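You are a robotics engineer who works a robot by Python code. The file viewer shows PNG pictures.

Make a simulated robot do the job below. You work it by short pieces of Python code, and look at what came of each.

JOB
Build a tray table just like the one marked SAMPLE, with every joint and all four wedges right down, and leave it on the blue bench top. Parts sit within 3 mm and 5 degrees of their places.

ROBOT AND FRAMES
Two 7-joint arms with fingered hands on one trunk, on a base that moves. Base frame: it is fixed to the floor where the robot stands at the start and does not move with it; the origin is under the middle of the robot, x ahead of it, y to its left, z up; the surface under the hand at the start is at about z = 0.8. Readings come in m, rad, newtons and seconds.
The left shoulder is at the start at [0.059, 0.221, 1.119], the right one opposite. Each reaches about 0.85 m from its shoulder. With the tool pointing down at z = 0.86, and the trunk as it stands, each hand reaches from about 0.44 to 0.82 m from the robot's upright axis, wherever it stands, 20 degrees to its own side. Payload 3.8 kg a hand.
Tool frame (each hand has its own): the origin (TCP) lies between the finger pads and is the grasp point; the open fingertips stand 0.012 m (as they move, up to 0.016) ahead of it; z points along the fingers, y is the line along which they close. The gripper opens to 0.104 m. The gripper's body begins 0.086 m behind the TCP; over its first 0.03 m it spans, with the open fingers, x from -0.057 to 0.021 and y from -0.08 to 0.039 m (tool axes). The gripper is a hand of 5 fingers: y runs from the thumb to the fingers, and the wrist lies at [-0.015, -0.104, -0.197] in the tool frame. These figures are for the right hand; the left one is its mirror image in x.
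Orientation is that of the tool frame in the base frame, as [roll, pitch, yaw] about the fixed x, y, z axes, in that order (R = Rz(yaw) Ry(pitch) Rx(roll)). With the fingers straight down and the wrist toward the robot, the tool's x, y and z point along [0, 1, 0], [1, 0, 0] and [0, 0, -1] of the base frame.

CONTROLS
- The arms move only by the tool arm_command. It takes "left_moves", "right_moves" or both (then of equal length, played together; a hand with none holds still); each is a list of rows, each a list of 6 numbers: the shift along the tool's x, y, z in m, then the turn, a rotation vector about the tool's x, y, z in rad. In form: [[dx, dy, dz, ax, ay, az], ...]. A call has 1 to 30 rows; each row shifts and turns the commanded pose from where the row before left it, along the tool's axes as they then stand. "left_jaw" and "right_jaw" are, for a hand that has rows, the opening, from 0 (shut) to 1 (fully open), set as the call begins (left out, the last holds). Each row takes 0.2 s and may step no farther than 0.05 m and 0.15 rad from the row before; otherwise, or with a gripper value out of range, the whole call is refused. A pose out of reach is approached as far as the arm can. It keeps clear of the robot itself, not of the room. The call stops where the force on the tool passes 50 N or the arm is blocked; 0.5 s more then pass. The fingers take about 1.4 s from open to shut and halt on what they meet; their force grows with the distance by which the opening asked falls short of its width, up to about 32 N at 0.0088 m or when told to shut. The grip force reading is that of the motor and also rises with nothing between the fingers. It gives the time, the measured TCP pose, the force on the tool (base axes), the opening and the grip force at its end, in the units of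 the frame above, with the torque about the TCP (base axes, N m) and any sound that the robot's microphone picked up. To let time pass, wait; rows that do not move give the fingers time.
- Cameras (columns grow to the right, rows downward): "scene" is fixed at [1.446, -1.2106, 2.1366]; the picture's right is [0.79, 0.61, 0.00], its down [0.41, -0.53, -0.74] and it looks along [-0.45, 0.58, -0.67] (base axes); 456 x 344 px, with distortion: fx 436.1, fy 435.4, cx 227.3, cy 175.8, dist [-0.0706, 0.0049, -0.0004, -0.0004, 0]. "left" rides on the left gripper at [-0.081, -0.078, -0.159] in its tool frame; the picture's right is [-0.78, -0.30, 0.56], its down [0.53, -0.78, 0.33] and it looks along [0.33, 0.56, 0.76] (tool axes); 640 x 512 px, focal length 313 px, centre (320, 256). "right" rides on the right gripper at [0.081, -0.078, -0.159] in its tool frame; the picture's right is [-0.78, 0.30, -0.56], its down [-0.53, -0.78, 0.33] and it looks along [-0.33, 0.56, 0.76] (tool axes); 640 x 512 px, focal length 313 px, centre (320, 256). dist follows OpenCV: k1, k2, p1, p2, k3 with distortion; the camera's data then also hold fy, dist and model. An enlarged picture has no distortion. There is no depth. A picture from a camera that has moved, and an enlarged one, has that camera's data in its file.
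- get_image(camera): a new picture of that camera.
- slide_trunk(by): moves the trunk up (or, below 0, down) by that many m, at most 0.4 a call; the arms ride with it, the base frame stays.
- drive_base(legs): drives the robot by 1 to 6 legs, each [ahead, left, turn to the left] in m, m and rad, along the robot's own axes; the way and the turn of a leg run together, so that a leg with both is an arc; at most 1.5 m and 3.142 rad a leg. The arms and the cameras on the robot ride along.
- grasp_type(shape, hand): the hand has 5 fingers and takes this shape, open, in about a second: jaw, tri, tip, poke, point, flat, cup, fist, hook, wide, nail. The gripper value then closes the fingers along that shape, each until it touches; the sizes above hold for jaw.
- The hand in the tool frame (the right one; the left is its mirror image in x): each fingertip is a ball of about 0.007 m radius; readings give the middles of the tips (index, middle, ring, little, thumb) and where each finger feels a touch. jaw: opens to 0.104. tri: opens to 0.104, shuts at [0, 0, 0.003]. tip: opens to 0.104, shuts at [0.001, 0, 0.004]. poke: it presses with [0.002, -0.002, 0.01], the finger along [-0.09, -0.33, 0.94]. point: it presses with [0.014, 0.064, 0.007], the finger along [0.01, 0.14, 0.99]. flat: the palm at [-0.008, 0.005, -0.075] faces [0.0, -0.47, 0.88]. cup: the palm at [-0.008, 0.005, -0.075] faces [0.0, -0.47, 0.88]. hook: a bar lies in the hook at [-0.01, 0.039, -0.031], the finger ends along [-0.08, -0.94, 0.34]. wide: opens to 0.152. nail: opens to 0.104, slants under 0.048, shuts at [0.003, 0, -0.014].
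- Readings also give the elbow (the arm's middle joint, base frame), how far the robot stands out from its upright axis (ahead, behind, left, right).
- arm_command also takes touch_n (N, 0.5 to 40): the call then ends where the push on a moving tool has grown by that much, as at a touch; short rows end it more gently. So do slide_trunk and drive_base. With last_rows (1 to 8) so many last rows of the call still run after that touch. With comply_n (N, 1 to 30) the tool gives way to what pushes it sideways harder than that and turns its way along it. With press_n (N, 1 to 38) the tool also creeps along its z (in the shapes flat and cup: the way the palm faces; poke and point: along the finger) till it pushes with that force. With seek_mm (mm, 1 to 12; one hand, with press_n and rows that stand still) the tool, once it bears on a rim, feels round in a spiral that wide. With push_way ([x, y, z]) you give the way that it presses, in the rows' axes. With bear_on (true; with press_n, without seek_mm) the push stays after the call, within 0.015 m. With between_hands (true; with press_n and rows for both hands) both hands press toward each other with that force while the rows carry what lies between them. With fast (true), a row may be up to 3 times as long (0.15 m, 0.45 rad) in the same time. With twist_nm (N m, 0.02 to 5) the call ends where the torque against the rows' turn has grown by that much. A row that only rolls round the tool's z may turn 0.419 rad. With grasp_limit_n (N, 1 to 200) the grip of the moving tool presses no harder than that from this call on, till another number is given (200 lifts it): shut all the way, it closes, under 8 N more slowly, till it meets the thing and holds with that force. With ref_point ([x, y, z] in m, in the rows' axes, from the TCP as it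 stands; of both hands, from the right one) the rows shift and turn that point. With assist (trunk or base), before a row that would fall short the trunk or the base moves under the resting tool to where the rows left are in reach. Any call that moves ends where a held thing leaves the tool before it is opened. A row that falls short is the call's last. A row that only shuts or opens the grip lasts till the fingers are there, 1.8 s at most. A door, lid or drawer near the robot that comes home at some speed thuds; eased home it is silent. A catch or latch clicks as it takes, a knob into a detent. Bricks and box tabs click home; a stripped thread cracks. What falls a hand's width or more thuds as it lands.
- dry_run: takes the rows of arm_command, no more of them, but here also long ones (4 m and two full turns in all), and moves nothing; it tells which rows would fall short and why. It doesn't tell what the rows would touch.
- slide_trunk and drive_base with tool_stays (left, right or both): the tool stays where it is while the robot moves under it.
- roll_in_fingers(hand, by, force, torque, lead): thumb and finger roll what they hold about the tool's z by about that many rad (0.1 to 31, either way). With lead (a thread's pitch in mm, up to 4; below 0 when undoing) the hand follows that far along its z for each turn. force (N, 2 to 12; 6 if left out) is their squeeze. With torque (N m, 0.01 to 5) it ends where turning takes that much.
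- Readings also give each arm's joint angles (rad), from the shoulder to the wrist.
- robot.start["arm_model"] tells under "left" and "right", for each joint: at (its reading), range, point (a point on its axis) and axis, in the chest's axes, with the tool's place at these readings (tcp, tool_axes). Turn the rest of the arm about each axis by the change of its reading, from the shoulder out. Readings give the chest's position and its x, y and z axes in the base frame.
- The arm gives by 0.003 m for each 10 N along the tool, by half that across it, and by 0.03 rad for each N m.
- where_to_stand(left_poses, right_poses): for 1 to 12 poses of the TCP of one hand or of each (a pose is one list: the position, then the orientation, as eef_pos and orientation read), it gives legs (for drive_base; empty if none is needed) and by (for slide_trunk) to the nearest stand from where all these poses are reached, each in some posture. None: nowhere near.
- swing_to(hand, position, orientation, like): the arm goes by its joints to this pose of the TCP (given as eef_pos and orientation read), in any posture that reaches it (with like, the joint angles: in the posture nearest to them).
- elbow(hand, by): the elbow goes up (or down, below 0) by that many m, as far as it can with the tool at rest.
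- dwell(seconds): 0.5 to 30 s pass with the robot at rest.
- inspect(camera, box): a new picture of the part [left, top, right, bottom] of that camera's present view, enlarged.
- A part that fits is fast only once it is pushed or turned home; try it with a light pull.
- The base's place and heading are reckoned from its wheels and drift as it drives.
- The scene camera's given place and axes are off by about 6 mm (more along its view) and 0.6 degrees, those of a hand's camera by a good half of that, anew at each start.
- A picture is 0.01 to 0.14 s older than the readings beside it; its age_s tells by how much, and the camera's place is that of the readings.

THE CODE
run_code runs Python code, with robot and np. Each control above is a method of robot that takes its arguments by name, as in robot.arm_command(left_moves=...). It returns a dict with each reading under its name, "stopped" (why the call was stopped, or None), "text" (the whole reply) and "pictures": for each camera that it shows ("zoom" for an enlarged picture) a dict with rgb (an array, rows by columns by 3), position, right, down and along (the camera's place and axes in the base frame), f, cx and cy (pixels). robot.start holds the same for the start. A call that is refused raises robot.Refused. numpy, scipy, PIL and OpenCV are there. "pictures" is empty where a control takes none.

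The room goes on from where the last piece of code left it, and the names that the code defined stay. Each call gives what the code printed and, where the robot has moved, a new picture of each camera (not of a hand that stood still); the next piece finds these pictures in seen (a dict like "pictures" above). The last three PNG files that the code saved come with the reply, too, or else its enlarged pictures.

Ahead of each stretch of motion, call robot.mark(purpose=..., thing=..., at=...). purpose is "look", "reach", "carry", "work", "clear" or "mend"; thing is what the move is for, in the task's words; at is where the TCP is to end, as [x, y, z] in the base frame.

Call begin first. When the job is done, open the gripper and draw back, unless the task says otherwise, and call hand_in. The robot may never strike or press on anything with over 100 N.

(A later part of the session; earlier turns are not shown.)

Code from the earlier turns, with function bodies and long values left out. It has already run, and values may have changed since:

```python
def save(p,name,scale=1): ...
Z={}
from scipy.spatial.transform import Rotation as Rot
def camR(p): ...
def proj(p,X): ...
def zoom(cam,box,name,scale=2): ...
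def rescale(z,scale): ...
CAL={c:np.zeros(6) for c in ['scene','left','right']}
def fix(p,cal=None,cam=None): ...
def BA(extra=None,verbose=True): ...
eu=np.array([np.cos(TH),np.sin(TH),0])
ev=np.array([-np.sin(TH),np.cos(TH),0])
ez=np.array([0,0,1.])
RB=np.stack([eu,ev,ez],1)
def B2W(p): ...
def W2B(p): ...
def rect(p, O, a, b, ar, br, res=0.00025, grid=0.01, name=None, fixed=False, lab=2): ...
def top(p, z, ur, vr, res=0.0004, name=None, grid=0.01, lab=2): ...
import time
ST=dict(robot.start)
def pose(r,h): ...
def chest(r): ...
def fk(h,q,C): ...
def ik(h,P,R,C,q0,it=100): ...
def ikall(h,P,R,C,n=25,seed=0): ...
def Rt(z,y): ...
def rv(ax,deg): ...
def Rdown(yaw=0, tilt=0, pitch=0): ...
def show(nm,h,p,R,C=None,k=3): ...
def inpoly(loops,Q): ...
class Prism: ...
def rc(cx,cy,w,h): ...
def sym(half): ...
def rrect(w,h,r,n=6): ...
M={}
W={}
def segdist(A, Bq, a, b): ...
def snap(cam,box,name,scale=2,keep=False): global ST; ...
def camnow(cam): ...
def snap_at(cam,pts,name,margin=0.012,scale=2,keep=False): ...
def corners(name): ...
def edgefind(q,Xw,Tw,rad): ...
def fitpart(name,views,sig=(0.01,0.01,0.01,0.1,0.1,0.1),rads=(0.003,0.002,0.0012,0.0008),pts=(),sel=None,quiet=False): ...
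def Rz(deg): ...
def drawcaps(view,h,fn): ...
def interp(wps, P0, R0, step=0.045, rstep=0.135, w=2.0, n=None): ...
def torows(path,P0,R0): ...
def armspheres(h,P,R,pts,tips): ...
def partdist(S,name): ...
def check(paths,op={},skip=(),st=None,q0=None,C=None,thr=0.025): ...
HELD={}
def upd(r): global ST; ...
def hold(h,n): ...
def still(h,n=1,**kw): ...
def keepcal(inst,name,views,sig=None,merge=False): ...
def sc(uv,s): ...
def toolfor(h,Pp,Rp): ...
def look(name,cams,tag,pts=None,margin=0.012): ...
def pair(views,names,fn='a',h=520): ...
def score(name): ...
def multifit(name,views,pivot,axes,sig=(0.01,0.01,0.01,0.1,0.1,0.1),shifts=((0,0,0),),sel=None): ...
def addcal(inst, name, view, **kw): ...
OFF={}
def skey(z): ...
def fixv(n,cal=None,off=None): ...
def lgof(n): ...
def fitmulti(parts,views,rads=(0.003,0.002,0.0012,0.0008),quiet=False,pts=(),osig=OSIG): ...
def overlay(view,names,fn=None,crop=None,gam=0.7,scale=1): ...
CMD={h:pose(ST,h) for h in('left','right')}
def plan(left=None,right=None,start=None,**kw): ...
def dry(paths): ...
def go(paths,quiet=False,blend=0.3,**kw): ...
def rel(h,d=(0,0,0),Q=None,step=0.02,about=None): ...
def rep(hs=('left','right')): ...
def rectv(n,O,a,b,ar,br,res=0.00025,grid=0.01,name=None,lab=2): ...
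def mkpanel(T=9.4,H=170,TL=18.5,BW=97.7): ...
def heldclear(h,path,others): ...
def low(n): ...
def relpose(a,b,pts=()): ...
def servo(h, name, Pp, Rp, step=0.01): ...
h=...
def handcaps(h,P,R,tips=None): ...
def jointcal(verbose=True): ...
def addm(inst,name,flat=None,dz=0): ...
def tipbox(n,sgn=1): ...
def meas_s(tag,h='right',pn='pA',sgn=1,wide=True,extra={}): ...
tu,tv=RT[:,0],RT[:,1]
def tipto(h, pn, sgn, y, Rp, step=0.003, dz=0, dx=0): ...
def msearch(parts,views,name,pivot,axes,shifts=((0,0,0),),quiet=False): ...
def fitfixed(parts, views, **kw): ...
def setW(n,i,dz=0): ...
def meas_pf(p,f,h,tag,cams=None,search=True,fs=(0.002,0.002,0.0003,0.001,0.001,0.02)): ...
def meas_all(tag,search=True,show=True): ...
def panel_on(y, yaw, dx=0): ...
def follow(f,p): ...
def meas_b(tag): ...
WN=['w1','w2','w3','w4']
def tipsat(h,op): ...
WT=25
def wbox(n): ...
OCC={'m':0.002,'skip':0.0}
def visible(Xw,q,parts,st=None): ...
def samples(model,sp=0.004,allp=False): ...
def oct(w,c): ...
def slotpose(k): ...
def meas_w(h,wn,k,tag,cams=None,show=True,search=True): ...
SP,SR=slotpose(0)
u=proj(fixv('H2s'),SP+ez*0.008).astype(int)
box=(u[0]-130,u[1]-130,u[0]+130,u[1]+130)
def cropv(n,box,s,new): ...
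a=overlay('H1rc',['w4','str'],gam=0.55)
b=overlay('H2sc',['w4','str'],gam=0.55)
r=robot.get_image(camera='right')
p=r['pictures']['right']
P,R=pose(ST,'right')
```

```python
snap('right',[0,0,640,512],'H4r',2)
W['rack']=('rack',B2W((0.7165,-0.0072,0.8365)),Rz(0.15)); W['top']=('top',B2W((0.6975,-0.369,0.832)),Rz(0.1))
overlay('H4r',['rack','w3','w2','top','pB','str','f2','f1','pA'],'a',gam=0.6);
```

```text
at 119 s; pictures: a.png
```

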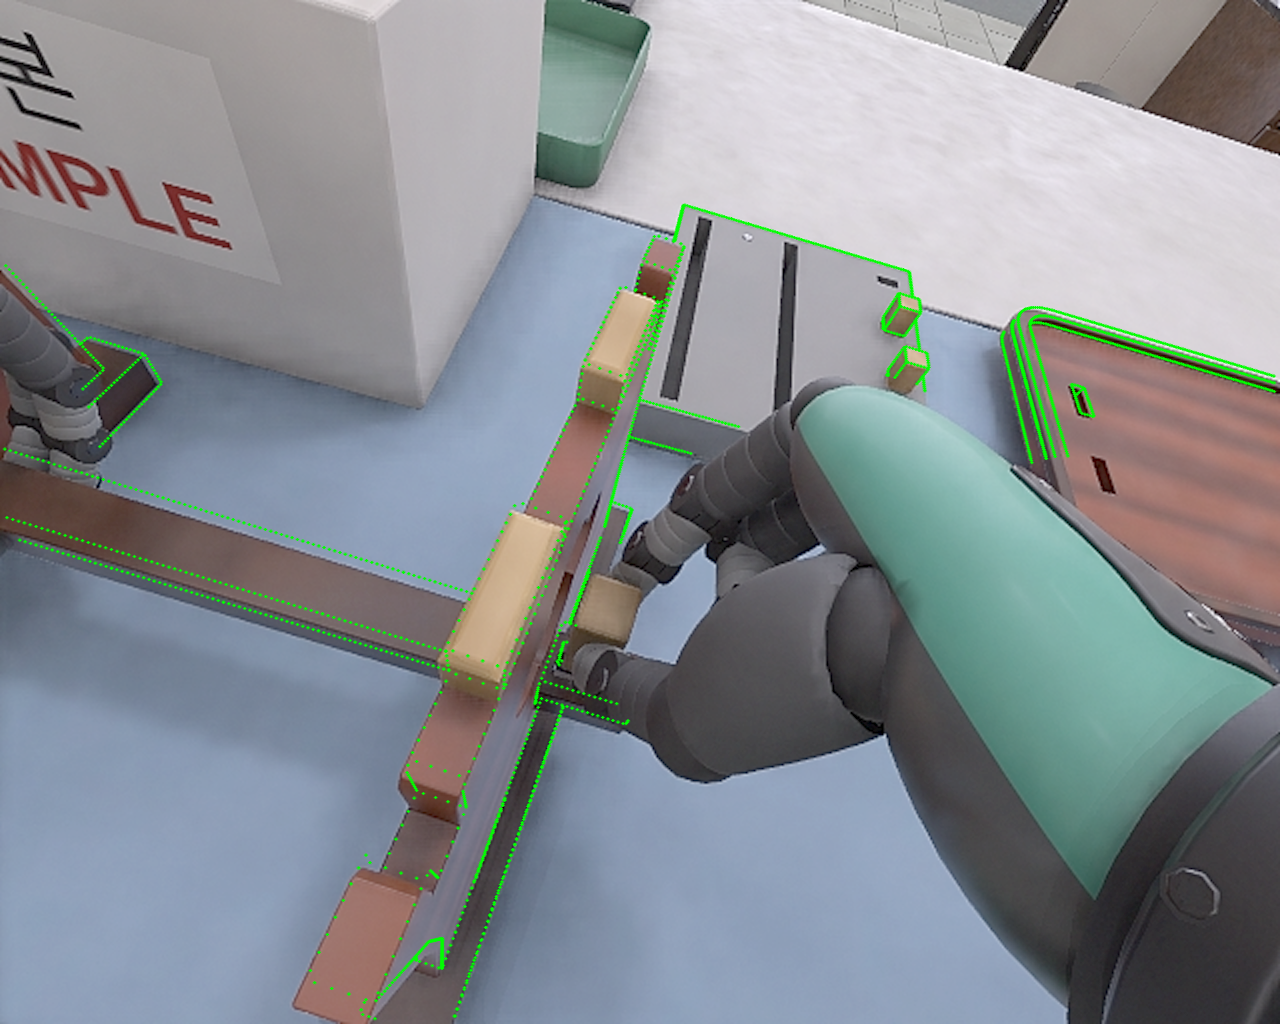

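```python
OSIG=np.array([0.0012]*3+[0.0015]*3)
def register(views,names,span=0.0025,quiet=False):
    k=skey(Z[views[0]]); best=None; W0=dict(W)
    starts=[np.zeros(3)]+[s*span*np.eye(3)[i] for i in range(3) for s in(1,-1)]+[span*np.array([a,b,c])*0.8 for a in(1,-1) for b in(1,-1) for c in(1,-1)]
    for s0 in starts:
        OFF[k]=np.r_[s0,0,0,0]; s=fitmulti({n:(1e-5,)*6 for n in names},views,rads=(0.002,0.001),quiet=True,osig=OSIG*np.array([1,1,1,.5,.5,.5])); W.update(W0)
        if best is None or s>best[0]: best=(s,OFF[k].copy())
    OFF[k]=best[1]
    if not quiet: print('reg',k,round(best[0]),np.round(best[1]*1000,1))
def setB(n,p,rpy): W[n]=(W[n][0],B2W(p),RB@Rot.from_euler('xyz',rpy,degrees=True).as_matrix())
setB('str',(0.4351,0.2328,0.8727),(0.14,0.15,-3.26)); setB('pB',(0.4271,0.0996,0.8228),(0.07,0.01,-5.18))
t=time.time(); register(['H4r'],['pB','str','rack']); print(time.time()-t)
fitmulti({'str':(0.001,0.001,0.0005,0.005,0.01,0.005),'pB':(0.001,0.001,0.0005,0.01,0.003,0.02),'rack':(0.001,)*3+(0.001,)*3},['H4r','H3r','H1bs','H2s'],rads=(0.0012,0.0008))
# wedge: same place in the camera as when it was lifted
def incam(view,n):
    q=fixv(view); C=camR(q); return C.T@(W[n][1]-q['position']),C.T@W[n][2]
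def fromcam(view,n,pr):
    q=fixv(view); C=camR(q); W[n]=(W[n][0],q['position']+C@pr[0],C@pr[1])
setB('w4',(0.8067,-0.0804,0.8789),(0.96,1.71,4.18)); WC=incam('G6r','w4'); fromcam('H3r','w4',WC)
fitfixed({'w4':(0.0007,0.0007,0.0007,0.03,0.03,0.06)},['H1ar','H2s'],rads=(0.0012,0.0008,0.0006))
def wrep(wn,k):
    SP,SR=slotpose(k); _,P,R=W[wn]
    print('tip in slot',np.round(SR.T@(P-R[:,2]*0.025-SP)*1000,1),'head',np.round(SR.T@(P-SP)*1000,1),'rpy',np.round(np.degrees(Rot.from_matrix(SR.T@R).as_euler('xyz')),1))
wrep('w4',0)
a=overlay('H1rc',['w4','str'],gam=0.55); b=overlay('H2sc',['w4','str'],gam=0.55); save(np.concatenate([a[:624],b[:624]],1),'a.png')
```

```text
reg ('right', 118.7) 327 [ 0.5 -2.3  2.8 -0.5  0.2  1.6]
8.286418676376343
str B [0.4344 0.2328 0.8725] rpy [ 0.13  0.23 -3.39] [('H4r', 149, 0.08), ('H3r', 40, 0.13), ('H1bs', 131, 0.21), ('H2s', 102, 0.17)]
pB B [0.4266 0.0994 0.8226] rpy [-0.    0.02 -5.16] [('H4r', 271, 0.19), ('H3r', 129, 0.12), ('H1bs', 303, 0.19), ('H2s', 239, 0.16)]
rack B [ 0.7156 -0.0062  0.8367] rpy [ 0.01 -0.06  0.15] [('H4r', 115, 0.15), ('H3r', 26, 0.19)]
  off {('right', 118.7): [0.4, -1.7, 2.1, -0.0, -0.7, 1.4]}
w4 B [0.4252 0.0809 0.9169] rpy [-0.82  1.64 -6.35] [('H1ar', 43, 0.08), ('H2s', 102, 0.28)]
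  off {('right', 118.7): [0.0, 0.0, -0.0, -0.0, 0.0, -0.0]}
tip in slot [-0.9 -3.5  9.8] head [-0.2 -3.2 34.8] rpy [-0.8  1.6 -3. ]
at 119 s; pictures: a.png
```

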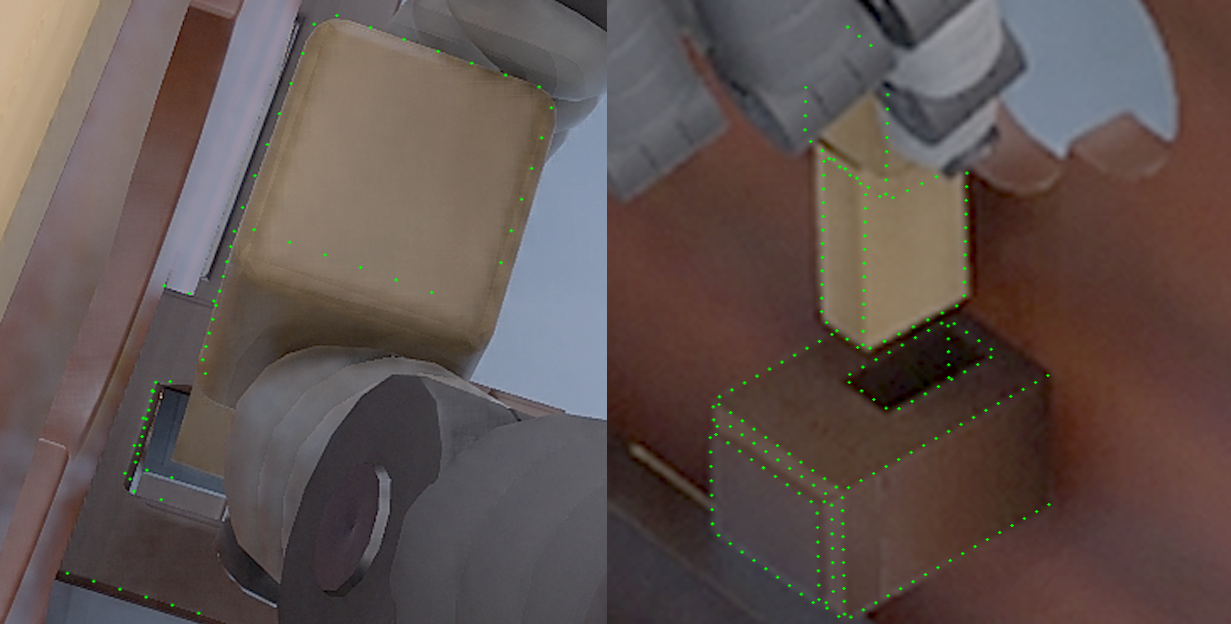

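```python
def mkwedge(a,b,h,L,sw=15.6,st=8): return [Prism([rc(0,0,a,b)],2,0.3,h),Prism([rc(0,0,st,sw)],2,-L,0)]
OCC.update(m=-0.0025,skip=0.004)
Ww=W['w4']; out=[]
ptsw=[('w4','H1rc',None,(172,459)),]
for a in(15.5,16.5,17.5):
  for b in(15.5,16.2):
    for h,L in((21.6,25),(21.6,26.5),(20.5,25),(20.5,26.5)):
        M['wedge']=mkwedge(a,b,h,L); W['w4']=Ww
        s=fitfixed({'w4':(0.001,0.001,0.001,0.04,0.04,0.06)},['H1ar','H2s'],rads=(0.0012,0.0008,0.0006),quiet=True,pts=[('w4','H1rc',(-4,7.8,-L),(172,459))]); 
        SP,SR=slotpose(0); _,P,R=W['w4']; out.append((round(s),a,b,h,L,np.round(SR.T@(P-R[:,2]*L/1000-SP)*1000,1).tolist(),np.round(np.degrees(Rot.from_matrix(SR.T@R).as_euler('xyz')),1).tolist(),W['w4']))
out.sort(key=lambda t:-t[0])
for o in out[:6]: print(o[:-1])
_,a,b,h,L,_2,_3,W['w4']=out[0]; M['wedge']=mkwedge(a,b,h,L); WL=L/1000
A=overlay('H1rc',['w4','str'],gam=0.55); Bq=overlay('H2sc',['w4','str'],gam=0.55); save(np.concatenate([A[:624],Bq[:624]],1),'a.png')
```

```text
Traceback (most recent call last):
  File "code93", line 10, in <module>
    s=fitfixed({'w4':(0.001,0.001,0.001,0.04,0.04,0.06)},['H1ar','H2s'],rads=(0.0012,0.0008,0.0006),quiet=True,pts=[('w4','H1rc',(-4,7.8,-L),(172,459))]);
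  File "code64", line 11, in fitfixed
    s=fitmulti(parts,views,osig=OSIG*0.01,**kw); CAL.update(keep); OFF.clear(); OFF.update(O); return s
  File "code31", line 25, in fitmulti
    if pts: v=least_squares(rp,v,x_scale=0.001).x
              ~~~~~~~~~~~~~^^^^^^^^^^^^^^^^^^^^
  File "code31", line 23, in rp
    xw=ps[nm][0]+ps[nm][1]@np.array(x)/1000; q=F[n]; r.append((proj(q,xw)-np.array(uv))*((xw-q['position'])@q['along'])/q['f']/0.0003)
                                               ~^^^
KeyError: 'H1rc'
at 119 s; pictures: none, as the robot has not moved
```

```python
print(CAL['right']*1000)
c0=np.array([2.4,2.6,7.3,2.5,-0.9,-1.7])/1000; OFF[('right',118.7)]=CAL['right']-c0; CAL['right']=c0; print(OFF[('right',118.7)])
def fitfixed(parts,views,**kw):
    keep={c:CAL[c].copy() for c in CAL}; O=dict(OFF); ks={skey(Z[n]) for n in views}-{None}
    try:
        for k in ks: CAL[k[0]]=CAL[k[0]]+OFF.pop(k,np.zeros(6))
        return fitmulti(parts,views,osig=OSIG*0.01,**kw)
    finally: CAL.update(keep); OFF.clear(); OFF.update(O)
out=[]
for a in(15.5,16.5,17.5):
  for b in(15.5,16.2):
    for h,L in((21.6,25),(21.6,26.5),(20.5,25),(20.5,26.5)):
        M['wedge']=mkwedge(a,b,h,L); W['w4']=Ww
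        s=fitfixed({'w4':(0.001,0.001,0.001,0.04,0.04,0.06)},['H1rc','H2s'],rads=(0.0012,0.0008,0.0006),quiet=True,pts=[('w4','H1rc',(-4,7.8,-L),(172,459))]); 
        SP,SR=slotpose(0); _,P,R=W['w4']; out.append((round(s),a,b,h,L,np.round(SR.T@(P-R[:,2]*L/1000-SP)*1000,1).tolist(),np.round(np.degrees(Rot.from_matrix(SR.T@R).as_euler('xyz')),1).tolist(),W['w4']))
out.sort(key=lambda t:-t[0])
for o in out[:6]: print(o[:-1])
_,a,b,h,L,_2,_3,W['w4']=out[0]; M['wedge']=mkwedge(a,b,h,L); WL=L/1000
A=overlay('H1rc',['w4','str'],gam=0.55); Bq=overlay('H2sc',['w4','str'],gam=0.55); save(np.concatenate([A[:624],Bq[:624]],1),'a.png')
```

```text
[ 2.8468  0.924   9.3621  2.4307 -1.5821 -0.2599]
[ 0.0004 -0.0017  0.0021 -0.0001 -0.0007  0.0014]
(97, 15.5, 15.5, 20.5, 26.5, [-1.4, -2.8, 9.3], [0.1, 2.3, -3.8])
(93, 17.5, 16.2, 20.5, 26.5, [-1.3, -2.8, 9.2], [-0.2, 0.9, -4.0])
(91, 16.5, 16.2, 21.6, 26.5, [-1.3, -2.8, 9.2], [-0.0, 0.8, -4.5])
(89, 15.5, 16.2, 20.5, 26.5, [-1.4, -2.8, 9.2], [-0.1, 2.3, -4.8])
(89, 16.5, 16.2, 20.5, 26.5, [-1.3, -2.8, 9.2], [-0.3, 1.7, -4.1])
(89, 17.5, 15.5, 20.5, 26.5, [-1.3, -2.8, 9.1], [-0.4, 1.0, -4.7])
at 119 s; pictures: a.png
```

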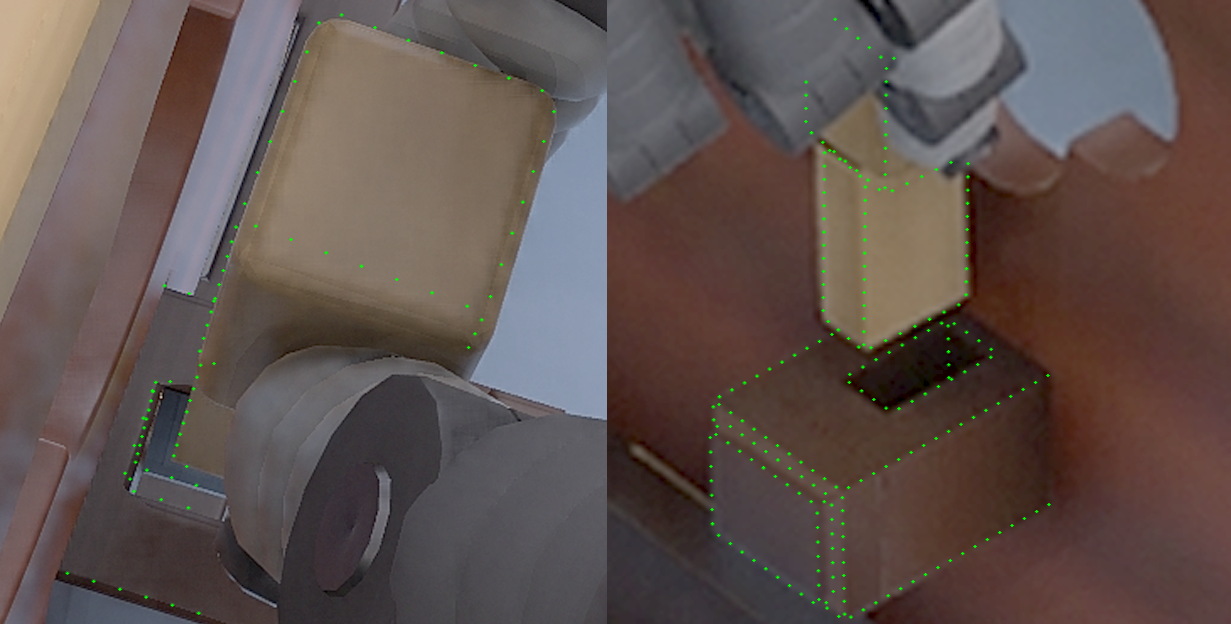

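```python
W['w4']=out[2][-1]; M['wedge']=mkwedge(16.2,16.2,21.2,26.5,16.0,8.2); WL=0.0265
WC={'right':incam('H1ar','w4')}
def wservo(h,wn,k,z,step=0.002,dy=0,dx=0):
    SP,SR=slotpose(k); return servo(h,wn,SP+ez*(WL+z)+SR[:,1]*dy+SR[:,0]*dx,SR,step)
def wrep(wn,k):
    SP,SR=slotpose(k); _,P,R=W[wn]
    print('tip in slot',np.round(SR.T@(P-R[:,2]*WL-SP)*1000,1),'head',np.round(SR.T@(P-SP)*1000,1),'rpy',np.round(np.degrees(Rot.from_matrix(SR.T@R).as_euler('xyz')),1))
def meas_w(h,wn,k,tag,scene=True,refs=None,other=False):
    SP,SR=slotpose(k); pn='pB' if k<2 else 'pA'; refs=refs or [pn,'str']
    snap(h,[0,0,640,512],tag+'f',2)
    box=np.array([SP+SR@[x,y,z] for x in(-0.013,0.013) for y in(-0.014,0.014) for z in(-0.002,W[wn][1][2]-SP[2]+0.024)])
    snap_at(h,box,tag+'z',0.002); vh=[tag+'f',tag+'z']; vs=[]
    register(vh[:1],refs,quiet=True)
    if scene: snap_at('scene',box,tag+'s',0.01); vs=[tag+'s']
    vb=look(pn,['scene'],tag+'b')
    fitmulti({'str':(0.0007,0.0007,0.0005,0.003,0.01,0.003),pn:(0.001,0.001,0.0005,0.01,0.003,0.02)},vh+vs+vb,rads=(0.0015,0.001,0.0007),quiet=True)
    fromcam(tag+'z',wn,WC[h]); s=fitfixed({wn:(0.0007,0.0007,0.0007,0.025,0.025,0.05)},[tag+'z']+vs,rads=(0.0015,0.001,0.0006),quiet=True)
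    print('score',round(s),end=' '); wrep(wn,k); WC[h]=incam(tag+'z',wn)
    _,PS,RS=W['str']; print('  panel at',np.round(RS.T@(W[pn][1]+W[pn][2]@[0,0,0.06]-PS)*1000,1),np.round(np.degrees(Rot.from_matrix(RS.T@W[pn][2]).as_euler('xyz')),1),'str',W2B(PS),np.round(OFF[skey(Z[tag+'f'])]*1000,1))
    for hh,(n,_,_2) in list(HELD.items()): hold(hh,n)
    ims=[]
    for v in [tag+'z']+vs:
        q=fixv(v); c=proj(q,SP+ez*max(0.004,(W[wn][1][2]-SP[2])*0.5)); hw=0.021*q['f']/((SP-q['position'])@q['along']); H_,W_=q['rgb'].shape[:2]; hw=min(hw,H_/2)
        c=np.clip(c,hw,[W_-hw,H_-hw]); b=(int(c[0]-hw),int(c[1]-hw),int(c[0]-hw)+int(2*hw),int(c[1]-hw)+int(2*hw)); cropv(v,b,560/int(2*hw),v+'c'); ims.append(overlay(v+'c',[wn,'str'],gam=0.55)[:558])
    save(np.concatenate(ims,1),'a.png')
hold('right','w4'); CMD['right']=pose(ST,'right')
go(plan(right=[wservo('right','w4',0,0.002)],w=2,rstep=0.02))
meas_w('right','w4',0,'H5')
```

```text
right B [0.4261 0.0755 0.9248] F [0.3 0.3 0.6] T [-0.01  0.03  0.01] op 0.0103 grip 14.5 q [ 0.8   0.38 -0.88  2.33  0.26 -1.76  1.4 ]
t 120.5 stopped None ['left_touch: [[-0.0084, 0.0131, 0.0034], [0.0084, 0.0137, 0.0028], -, -, [0.0011, -0.0111, 0.0035]]', 'right_touch: [[0.0045, 0.0089, 0.0053], -, -, -, [0.0036, -0.0094, 0.0036]]']
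  err right [ 2.  -1.8 -0.3] mm [ 0.05 -0.33 -0.57] deg
score 91 tip in slot [ 0.3 -1.2  0.4] head [ 0.2 -1.1 26.9] rpy [-0.3 -0.2 -1.5]
  panel at [  -0.2 -133.6   10.2] [-0.1  0.2 -1.8] str [0.4351 0.2323 0.8732] [-0.1 -0.7 -0.2  0.6 -0.4  0.5]
at 121 s; pictures: scene, right, a.png
```

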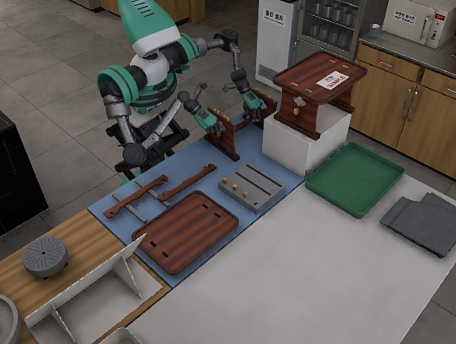

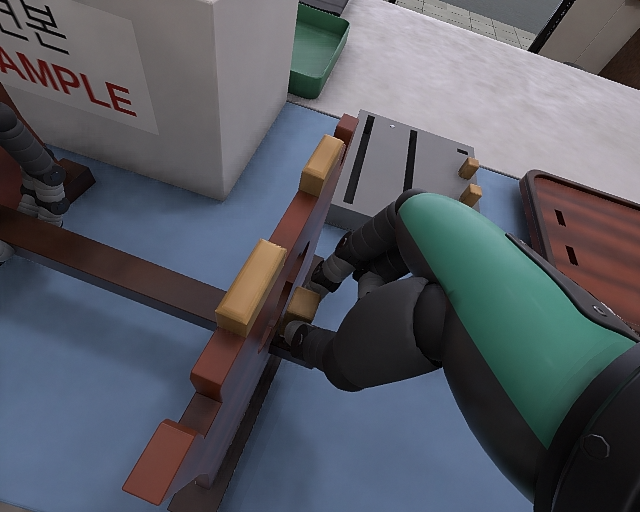

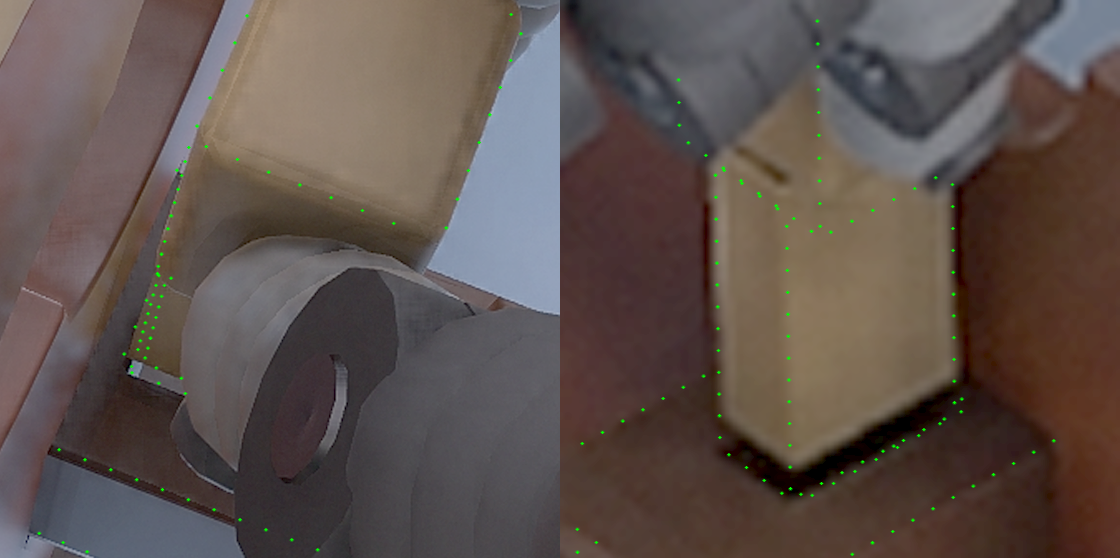

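```python
def wpts(wn,k,pts,views,h):
    fitfixed({wn:(0.002,0.002,0.002,0.02,0.02,0.06)},views,rads=(),quiet=True,pts=[(wn,v,(x*4.1,y*8,-26.5),uv) for v,x,y,uv in pts]); wrep(wn,k)
    print('  res',[np.round(proj(fixv(v),W[wn][1]+W[wn][2]@np.array([x*4.1,y*8,-26.5])/1000)-uv).tolist() for v,x,y,uv in pts]); WC[h]=incam(views[0],wn); hold(h,wn)
wpts('w4',0,[('H5sc',1,-1,(232,470)),('H5sc',-1,-1,(158,420)),('H5sc',1,1,(398,375)),('H5zc',-1,1,(131,356))],['H5zc','H5sc'],'right')
```

```text
tip in slot [-0.4 -0.4  2.5] head [-0.6 -0.7 29. ] rpy [ 0.7 -0.3 -0.9]
  res [[1.0, -1.0], [3.0, -2.0], [-3.0, 4.0], [1.0, 1.0]]
at 121 s; pictures: none, as the robot has not moved
```

```python
robot.mark(purpose='work',thing='wedge into its slot',at=(CMD['right'][0]-ez*0.029).tolist())
go(plan(right=[wservo('right','w4',0,0.001,0.001),wservo('right','w4',0,-0.004,0.0015),wservo('right','w4',0,-0.029,0.004)],w=1),touch_n=3)
meas_w('right','w4',0,'H6'); rep(['left'])
```

```text
right B [0.4277 0.0775 0.9213] F [-0.2  0.4  0. ] T [0. 0. 0.] op 0.0103 grip 13.9 q [ 0.8   0.38 -0.88  2.31  0.26 -1.75  1.39]
t 122.2 stopped stopped in row 6 (right hand): the force on the tool changed by as much as was asked; the commanded pose now lies on the row's line, as far along as the tool got ['left_touch: [[-0.0082, 0.0132, 0.0028], [0.0089, 0.0138, 0.0034], -, -, [0.0019, -0.0111, 0.0031]]', 'right_touch: [[0.0042, 0.009, 0.0045], -, -, -, [0.0035, -0.0088, 0.0029]]']
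  err right [ 1.4  0.7 27.8] mm [-0.02 -0.26 -0.24] deg
score 99 tip in slot [-0.1 -0.6 -0.4] head [ 0.1  0.1 26.1] rpy [-1.5  0.2 -0.7]
  panel at [  -0.1 -133.7   10.3] [-0.   0.  -1.7] str [0.435  0.2325 0.873 ] [-0.3 -1.   0.7  0.5 -0.2  1.2]
left B [0.4373 0.2934 0.8774] F [ 0.1 -0.3 -0.7] T [ 0.02 -0.01 -0.02] op 0.0212 grip 15.1 q [ 1.25  1.4  -1.21  2.28  0.95 -1.07  0.86]
t 122.2 stopped stopped in row 6 (right hand): the force on the tool changed by as much as was asked; the commanded pose now lies on the row's line, as far along as the tool got ['left_touch: [[-0.0082, 0.0132, 0.0028], [0.0089, 0.0138, 0.0034], -, -, [0.0019, -0.0111, 0.0031]]', 'right_touch: [[0.0042, 0.009, 0.0045], -, -, -, [0.0035, -0.0088, 0.0029]]']
at 122 s; pictures: scene, a.png
```

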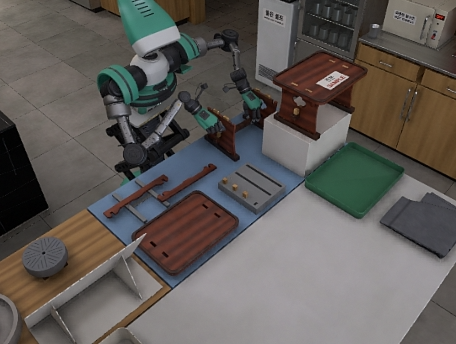

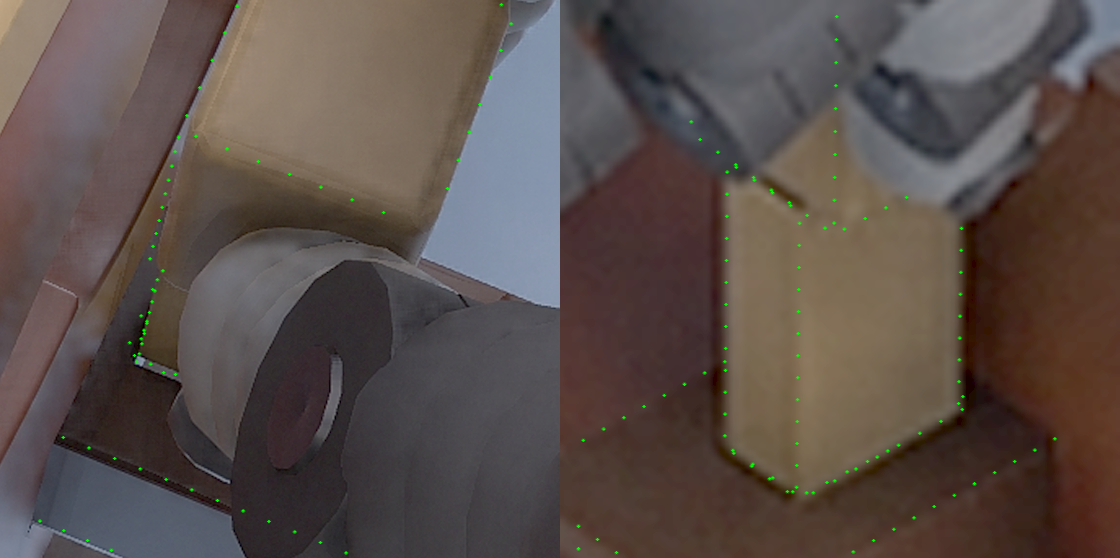

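```python
SP,SR=slotpose(0)
go(plan(right=[rel('right',SR[:,1]*0.0006,step=0.001),rel('right',SR[:,1]*0.0006-ez*0.006,step=0.0015),rel('right',SR[:,1]*0.0003-ez*0.029,step=0.004)],w=1),touch_n=7)
meas_w('right','w4',0,'H7'); rep(['left'])
```

```text
right B [0.4264 0.0746 0.8946] F [ 0.7 -3.1  4.5] T [ 0.03  0.01 -0.05] op 0.0106 grip 13.7 q [ 0.74  0.41 -0.91  2.3   0.22 -1.67  1.39]
t 125.1 stopped None ['left_touch: [[-0.0081, 0.0133, 0.0013], [0.0088, 0.0138, 0.0032], -, -, [0.0, -0.0108, 0.0029]]', 'right_touch: [[0.0053, 0.0081, 0.0042], -, -, -, [0.0045, -0.0102, 0.0028]]']
  err right [-1.3 -3.2  2.3] mm [ 0.05 -0.11  0.13] deg
score 60 tip in slot [  0.1  -1.9 -26.4] head [ 0.3 -0.9  0.1] rpy [-2.3  0.4 -0.7]
  panel at [  -0.1 -133.9   10.2] [-0.1  0.1 -1.7] str [0.4348 0.233  0.8729] [ 0.1 -0.6  0.5 -0.4  0.8  2.1]
left B [0.4373 0.2937 0.8775] F [0.7 2.3 0.3] T [ 0.   -0.03  0.01] op 0.0212 grip 15.2 q [ 1.25  1.4  -1.21  2.28  0.95 -1.06  0.86]
t 125.1 stopped None ['left_touch: [[-0.0081, 0.0133, 0.0013], [0.0088, 0.0138, 0.0032], -, -, [0.0, -0.0108, 0.0029]]', 'right_touch: [[0.0053, 0.0081, 0.0042], -, -, -, [0.0045, -0.0102, 0.0028]]']
at 125 s; pictures: scene, right, a.png
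```

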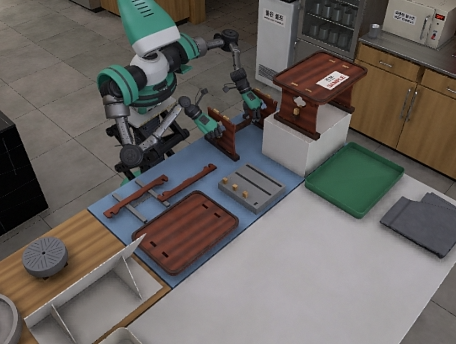

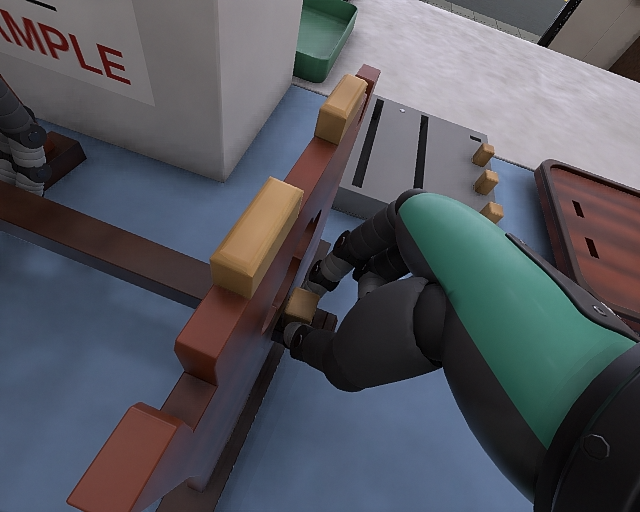

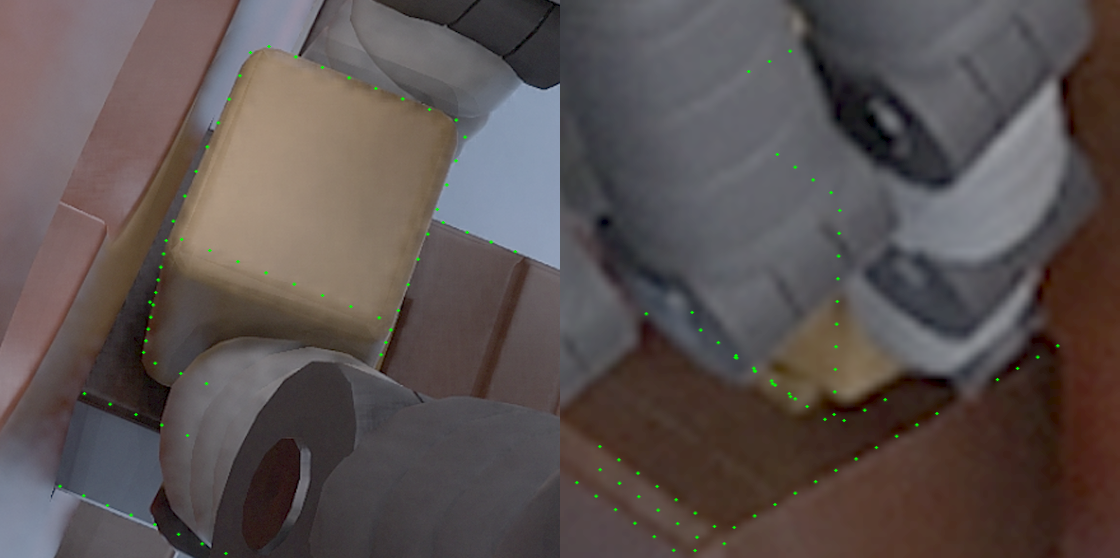

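```python
z0=ST['right_eef_pos'][2]
go(plan(right=[rel('right',-SR[:,1]*0.0015-ez*0.004,step=0.001)],w=1),touch_n=8,blend=0); print('sank',z0-ST['right_eef_pos'][2])
snap('right',[260,260,350,332],'H8z',1); snap_at('scene',wbox('w4'),'H8s',0.01,scale=1.475); pair(['H8z','H8s'],[],h=400)
```

```text
right B [0.4263 0.0754 0.8944] F [ 2.3 -2.5  7.6] T [ 0.05  0.03 -0.01] op 0.0112 grip 14.3 q [ 0.74  0.42 -0.91  2.31  0.22 -1.66  1.39]
t 126.4 stopped None ['left_touch: [[-0.0084, 0.0131, 0.0033], [0.0092, 0.0143, 0.0033], -, -, [0.0006, -0.0109, 0.0029]]', 'right_touch: [[0.0065, 0.0077, 0.0051], -, -, -, [0.006, -0.0096, 0.0035]]']
  err right [-0.4  1.3  4.5] mm [ 0.24 -0.25  0.23] deg
sank 0.00019999999999997797
at 126 s; pictures: scene, a.png
```

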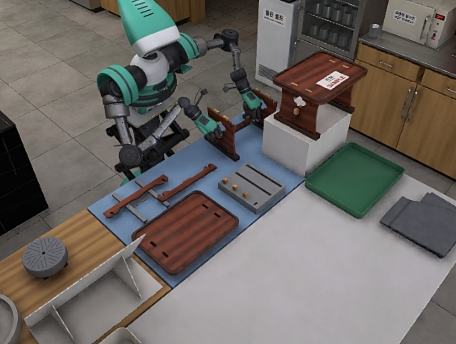

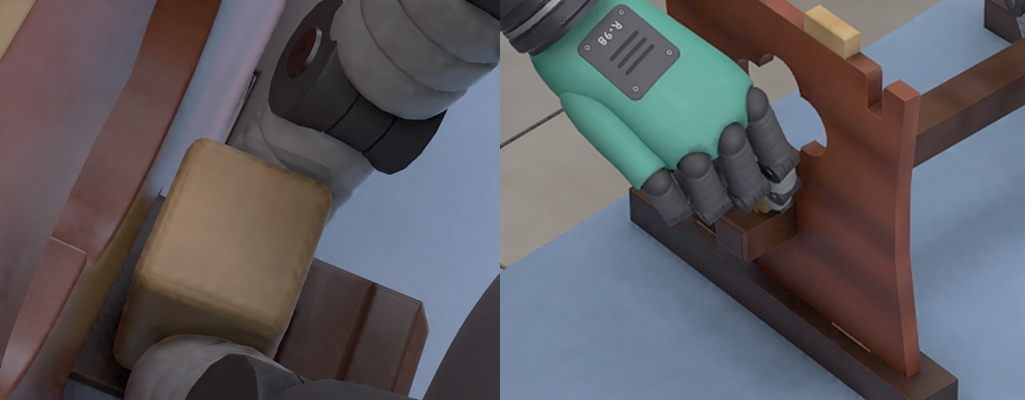

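```python
HELD.clear(); SP,SR=slotpose(0); W['w4']=('wedge',SP+ez*0.0003,SR)
CMD['left']=pose(ST,'left'); P,R=CMD['right']; Pl,Rl=CMD['left']
Rg=Rdown(-1,WT); Pg=W['w3'][1]+ez*0.0165-ev*0.0028
LW=(B2W((0.40,0.48,1.06)),Rdown(0,-22))
pa=plan(right=[(P+ez*0.02-tv*0.012,R,0.008),(P+ez*0.045-tv*0.05+tu*0.03,R,0.03),(B2W((0.66,-0.08,0.93)),Rg),(Pg+ez*0.03,Rg,0.03)],
        left=[(Pl+ez*0.05-tv*0.01,Rl,0.02),(Pl+ez*0.17-tv*0.01,Rl),(LW[0],LW[1])])
check(pa,{'right':0.3,'left':0.42},thr=0.04,skip=['w4']); dry(pa);
```

```text
rows 16 ikerr {'left': np.float64(0.0001), 'right': np.float64(0.0001)} margin {'left': 0.22, 'right': 0.17} {'left': [1.48, 1.72, -1.01, 1.73, 2.04, -1.22, 0.04], 'right': [1.15, 0.39, -0.55, 1.09, 0.78, -1.1, 0.54]}
  close: {('left', 'pA'): (0.007, 'knuckles', 0), ('left', 'str'): (0.007, 'm', 0), ('right', 'rack'): (0.034, 'i', 15), ('right', 'pB'): (0.009, 'i', 0), ('right', 'str'): (0.002, 'th', 0), ('right', 'w2'): (0.024, 'th', 14), ('right', 'w3'): (0.018, 'i', 15)}
DRY every row is in reach
at 126 s; pictures: scene
```

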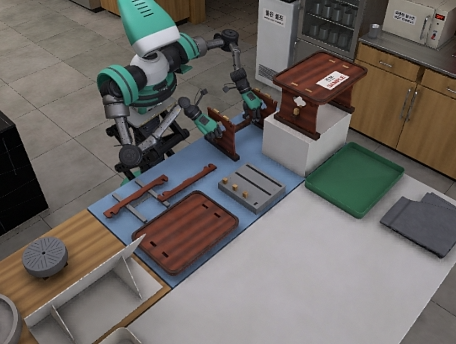

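```python
robot.mark(purpose='clear',thing='wedge and stretcher',at=(P+ez*0.004).tolist())
p0={'right':[(P+ez*0.002,R),(P+ez*0.004,R),(P+ez*0.004,R)],'left':[(Pl,Rl)]*3}
go(p0,right_jaw=0.3,left_jaw=0.42,blend=0)
P,R=CMD['right']
robot.mark(purpose='reach',thing='wedge',at=Pg.tolist())
pa=plan(right=[(P+ez*0.02-tv*0.012,R,0.008),(P+ez*0.045-tv*0.05+tu*0.03,R,0.03),(B2W((0.66,-0.08,0.93)),Rg),(Pg+ez*0.03,Rg,0.03)],
        left=[(Pl+ez*0.05-tv*0.01,Rl,0.02),(Pl+ez*0.17-tv*0.01,Rl),(LW[0],LW[1])])
go(pa)
def meas_frame(tag,cams=('scene',),wn=()):
    vs=look('pB',cams,tag+'B')+look('pA',cams,tag+'A')+look('str',cams,tag+'S')
    FT=(0.002,0.002,0.0002,0.001,0.001,0.03); PN=(0.002,0.002,0.0003,0.02,0.002,0.03)
    pr={'str':(0.002,0.002,0.0004,0.002,0.01,0.01),'pA':PN,'pB':PN,'f1':FT,'f2':FT}
    fitmulti(pr,vs,rads=(0.003,0.0015,0.0008),quiet=True)
    for n in pr: print(n,W2B(W[n][1]),np.round(np.degrees(Rot.from_matrix(RB.T@W[n][2]).as_euler('xyz')),2))
    _,PS,RS=W['str']; print('panels on stretcher',[np.round(RS.T@(W[pn][1]+W[pn][2]@[0,0,0.05]-PS)*1000,1).tolist() for pn in('pB','pA')])
    return vs
setB('pA',(0.4426,0.3662,0.8225),(0,0,-2.5)); setB('f1',(0.4426,0.3662,0.8225),(0,0,-2.5)); follow('f2','pB')
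vs=meas_frame('I1'); SP,SR=slotpose(0); W['w4']=('wedge',SP+ez*0.0003,SR)
snap_at('scene',wbox('w4'),'I2s',0.01); pair(['I2s','I1As'],['pA','str','w4'],h=480)
```

```text
right B [0.4265 0.0757 0.8942] F [ 0.3  0.6 -0.3] T [-0.01 -0.02 -0.05] op 0.0312 grip 0.0 q [ 0.74  0.42 -0.91  2.3   0.22 -1.66  1.39]
left B [0.4381 0.2925 0.8753] F [-0.2  0.1  0.7] T [-0.02 -0.04  0.02] op 0.0439 grip 0.1 q [ 1.25  1.39 -1.21  2.28  0.95 -1.06  0.86]
t 128.2 stopped None []
  err right [-0.2  1.6  0.3] mm [-0.04 -0.08  0.3 ] deg
  err left [ 0.9 -1.1 -2.3] mm [0. 0. 0.] deg
left B [0.3994 0.4777 1.0591] F [ 0.6 -1.1 -0.1] T [0.01 0.01 0.02] op 0.0439 grip 0.2 q [ 1.41  1.74 -0.95  1.75  2.05 -1.21  0.04]
right B [ 0.7455 -0.0822  0.881 ] F [-0.4  0.2 -0.8] T [0.02 0.01 0.04] op 0.0312 grip 0.0 q [ 1.14  0.38 -0.53  1.1   0.76 -1.12  0.54]
t 132.0 stopped None []
  err left [-0.6 -2.3 -0.9] mm [ 0.23 -0.14 -0.19] deg
  err right [-0.5  3.1 -2.9] mm [-0.13  0.09 -0.01] deg
str [0.4345 0.2327 0.8729] [-0.02  1.   -3.29]
pA [0.442  0.3657 0.8225] [ 0.08 -0.02 -2.51]
pB [0.4269 0.0995 0.8231] [ 0.14  0.08 -5.12]
f1 [0.443  0.3664 0.8225] [ 0.   -0.   -2.54]
f2 [0.4267 0.1005 0.8223] [ 0.   -0.01 -5.18]
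panels on stretcher [[0.1, -133.5, 0.1], [-0.2, 133.2, -0.3]]
at 132 s; pictures: scene, right, left, a.png
```

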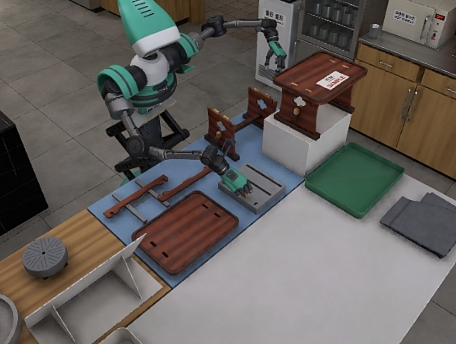

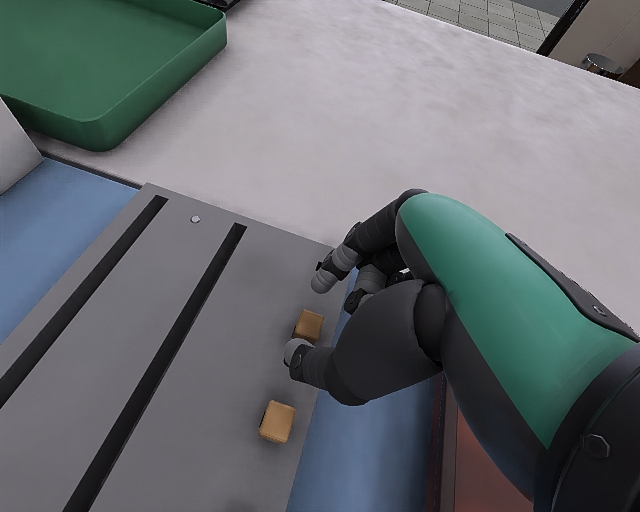

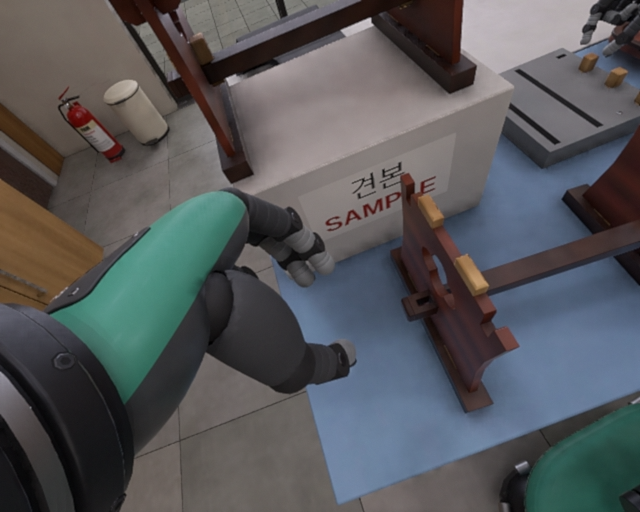

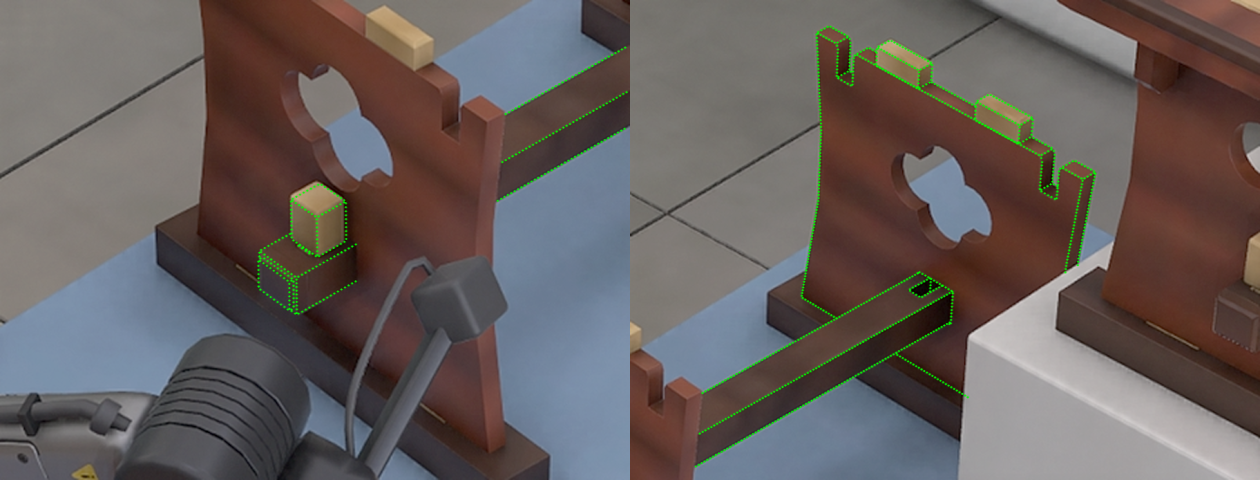

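```python
def pickwedge(h,wn,tag,Rg):
    sg=1 if h=='right' else -1
    Pg=W[wn][1]+ez*0.0152-ev*0.0038*sg-eu*0.0003
    CMD[h]=(0.5*(CMD[h][0]+pose(ST,h)[0]),CMD[h][1])
    go(plan(**{h:[(Pg+ez*0.015,Rg,0.008),(Pg,Rg,0.006)]},w=1.5),**{h+'_jaw':0.3})
    snap_at(h,wbox(wn),tag+'z',0.012); k=skey(Z[tag+'z']); register([tag+'z'],[wn],span=0.002)
    q=fixv(tag+'z'); q0=fix(Z[tag+'z']); P,R=pose(ST,h)
    Pv=q['position']-(R@(np.array([0.081*sg,-0.078,-0.159]))+camR(Z[tag+'z'])@CAL[h][:3])
    print('TCP-Pg by readings',np.round(RB.T@(P-Pg)*1000,1),'by picture',np.round(RB.T@(Pv-Pg)*1000,1)); overlay(tag+'z',[wn],'a',scale=0.4)
    return Pg,0.5*(P+Pv)
Pg,Pe=pickwedge('right','w3','J1',Rg)
```

```text
right B [ 0.7459 -0.0847  0.8512] F [-0.6 -0.7  0.4] T [-0.01 -0.   -0.01] op 0.0312 grip 0.0 q [ 1.1   0.37 -0.53  1.06  0.76 -1.05  0.51]
t 133.5 stopped None []
  err right [ 0.2  1.6 -1.4] mm [-0.13  0.09 -0.01] deg
reg ('right', 133.5) 42 [-0.6  1.4 -0.2 -0.1 -0.   0. ]
TCP-Pg by readings [ 0.2  1.6 -1.4] by picture [-1.1  2.   0.5]
at 134 s; pictures: scene, right, a.png
```

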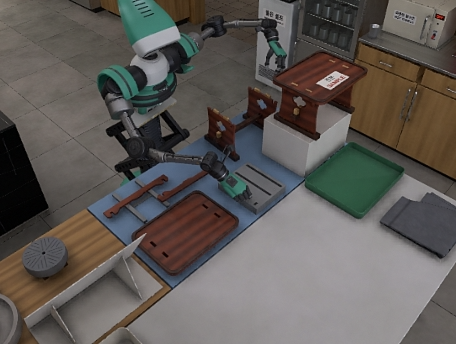

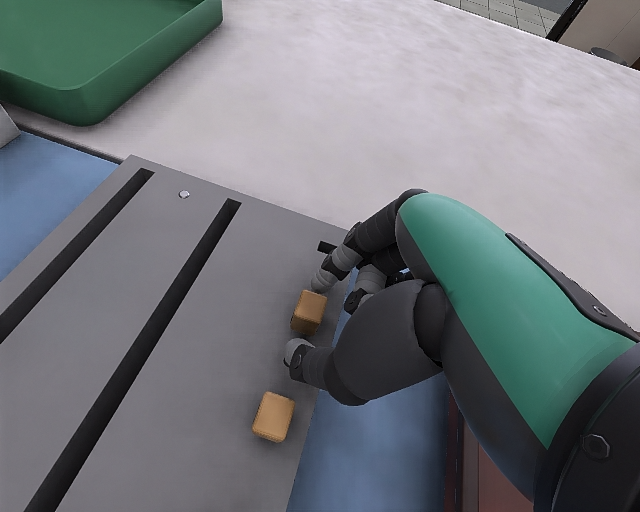

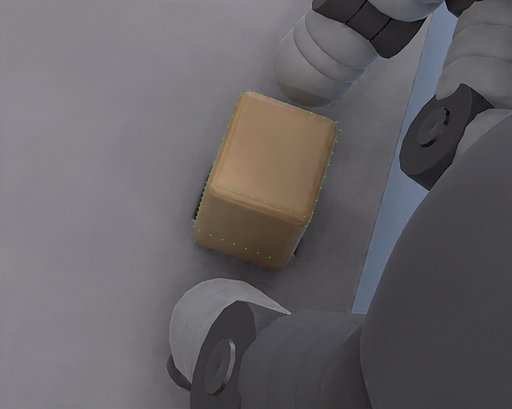

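```python
def gripwedge(h,wn,d):
    go(plan(**{h:[rel(h,d)]},w=0.01),quiet=True,blend=0)
    still(h,1,**{h+'_jaw':0.0},grasp_limit_n=14); hold(h,wn)
    snap_at(h,wbox(wn),'Jg',0.012)
    go(plan(**{h:[rel(h,ez*0.040,step=0.01)]},w=1.5))
robot.mark(purpose='reach',thing='wedge',at=Pg.tolist())
gripwedge('right','w3',-ev*0.002+ez*0.0003)
def inhand(h,wn,tag):
    v1=look(wn,[h,'scene'],tag,wbox(wn),0.006); best=None; mk,P0,R0=W[wn]
    for sh in [np.zeros(3)]+[s*0.0015*a for a in(eu,ev,ez) for s in(1,-1)]:
        W[wn]=(mk,P0+sh,R0); s=fitfixed({wn:(0.002,0.002,0.0005,0.015,0.015,0.06)},v1[:1],rads=(0.0015,0.001,0.0006),quiet=True)
        if best is None or s>best[0]: best=(s,W[wn])
    W[wn]=best[1]; WC[h]=incam(v1[0],wn); hold(h,wn); print('in hand',round(best[0]),HELD[h][1],np.round(np.degrees(Rot.from_matrix(RB.T@W[wn][2]).as_euler('xyz')),1)); pair(v1,[wn],h=380)
inhand('right','w3','J2')
SP,SR=slotpose(2); Pt,Rt_=toolfor('right',SP+ez*(WL+0.007)-SR[:,1]*0.005,SR)
pa=plan(right=[(B2W((0.64,0.02,1.04)),Rt_),(B2W((0.50,0.20,1.06)),Rt_),(Pt+ez*0.06-tv*0.04,Rt_),(Pt-tv*0.008,Rt_,0.02),(Pt,Rt_,0.005)])
check(pa,skip=WN,thr=0.07); heldclear('right',pa['right'],['rack','pB','pA','str','box']); dry(pa);
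```

```text
right B [ 0.7467 -0.0888  0.854 ] F [ 1.2 -0.2 -0.4] T [-0.05 -0.05 -0.08] op 0.012 grip 13.9 q [ 1.1   0.38 -0.53  1.07  0.76 -1.06  0.51]
t 135.6 stopped None ['right_touch: [[0.0017, 0.0089, 0.0052], -, -, -, [0.0015, -0.0081, 0.0025]]']
right B [ 0.7463 -0.0882  0.8936] F [ 0.3  0.4 -0.1] T [-0.04 -0.   -0.03] op 0.0124 grip 13.9 q [ 1.16  0.39 -0.54  1.1   0.78 -1.13  0.54]
t 137.2 stopped None ['right_touch: [[0.0022, 0.0081, 0.0042], -, -, -, [0.0022, -0.0103, 0.0022]]']
  err right [ 0.5 -1.   1.7] mm [-0.04  0.03 -0.  ] deg
in hand 55 [-0.0001 -0.0001  0.0166] [0.9 0.  3.3]
rows 20 ikerr {'right': np.float64(0.0002)} margin {'right': 0.02} {'right': [1.29, -0.38, -1.21, 1.27, 0.28, -1.59, 1.73]}
  close: {('right', 'sample'): (0.058, 'i', 9), ('right', 'rack'): (0.051, 'i', 0), ('right', 'pA'): (0.006, 'th', 19), ('right', 'pB'): (0.035, 'forearm', 17), ('right', 'str'): (0.036, 'i', 18)}
  held: {'rack': (0.021, 0), 'pB': (0.051, 8), 'pA': (0.004, 19), 'str': (0.007, 19), 'box': (0.067, 9)}
DRY every row is in reach
at 137 s; pictures: scene, right, a.png
```

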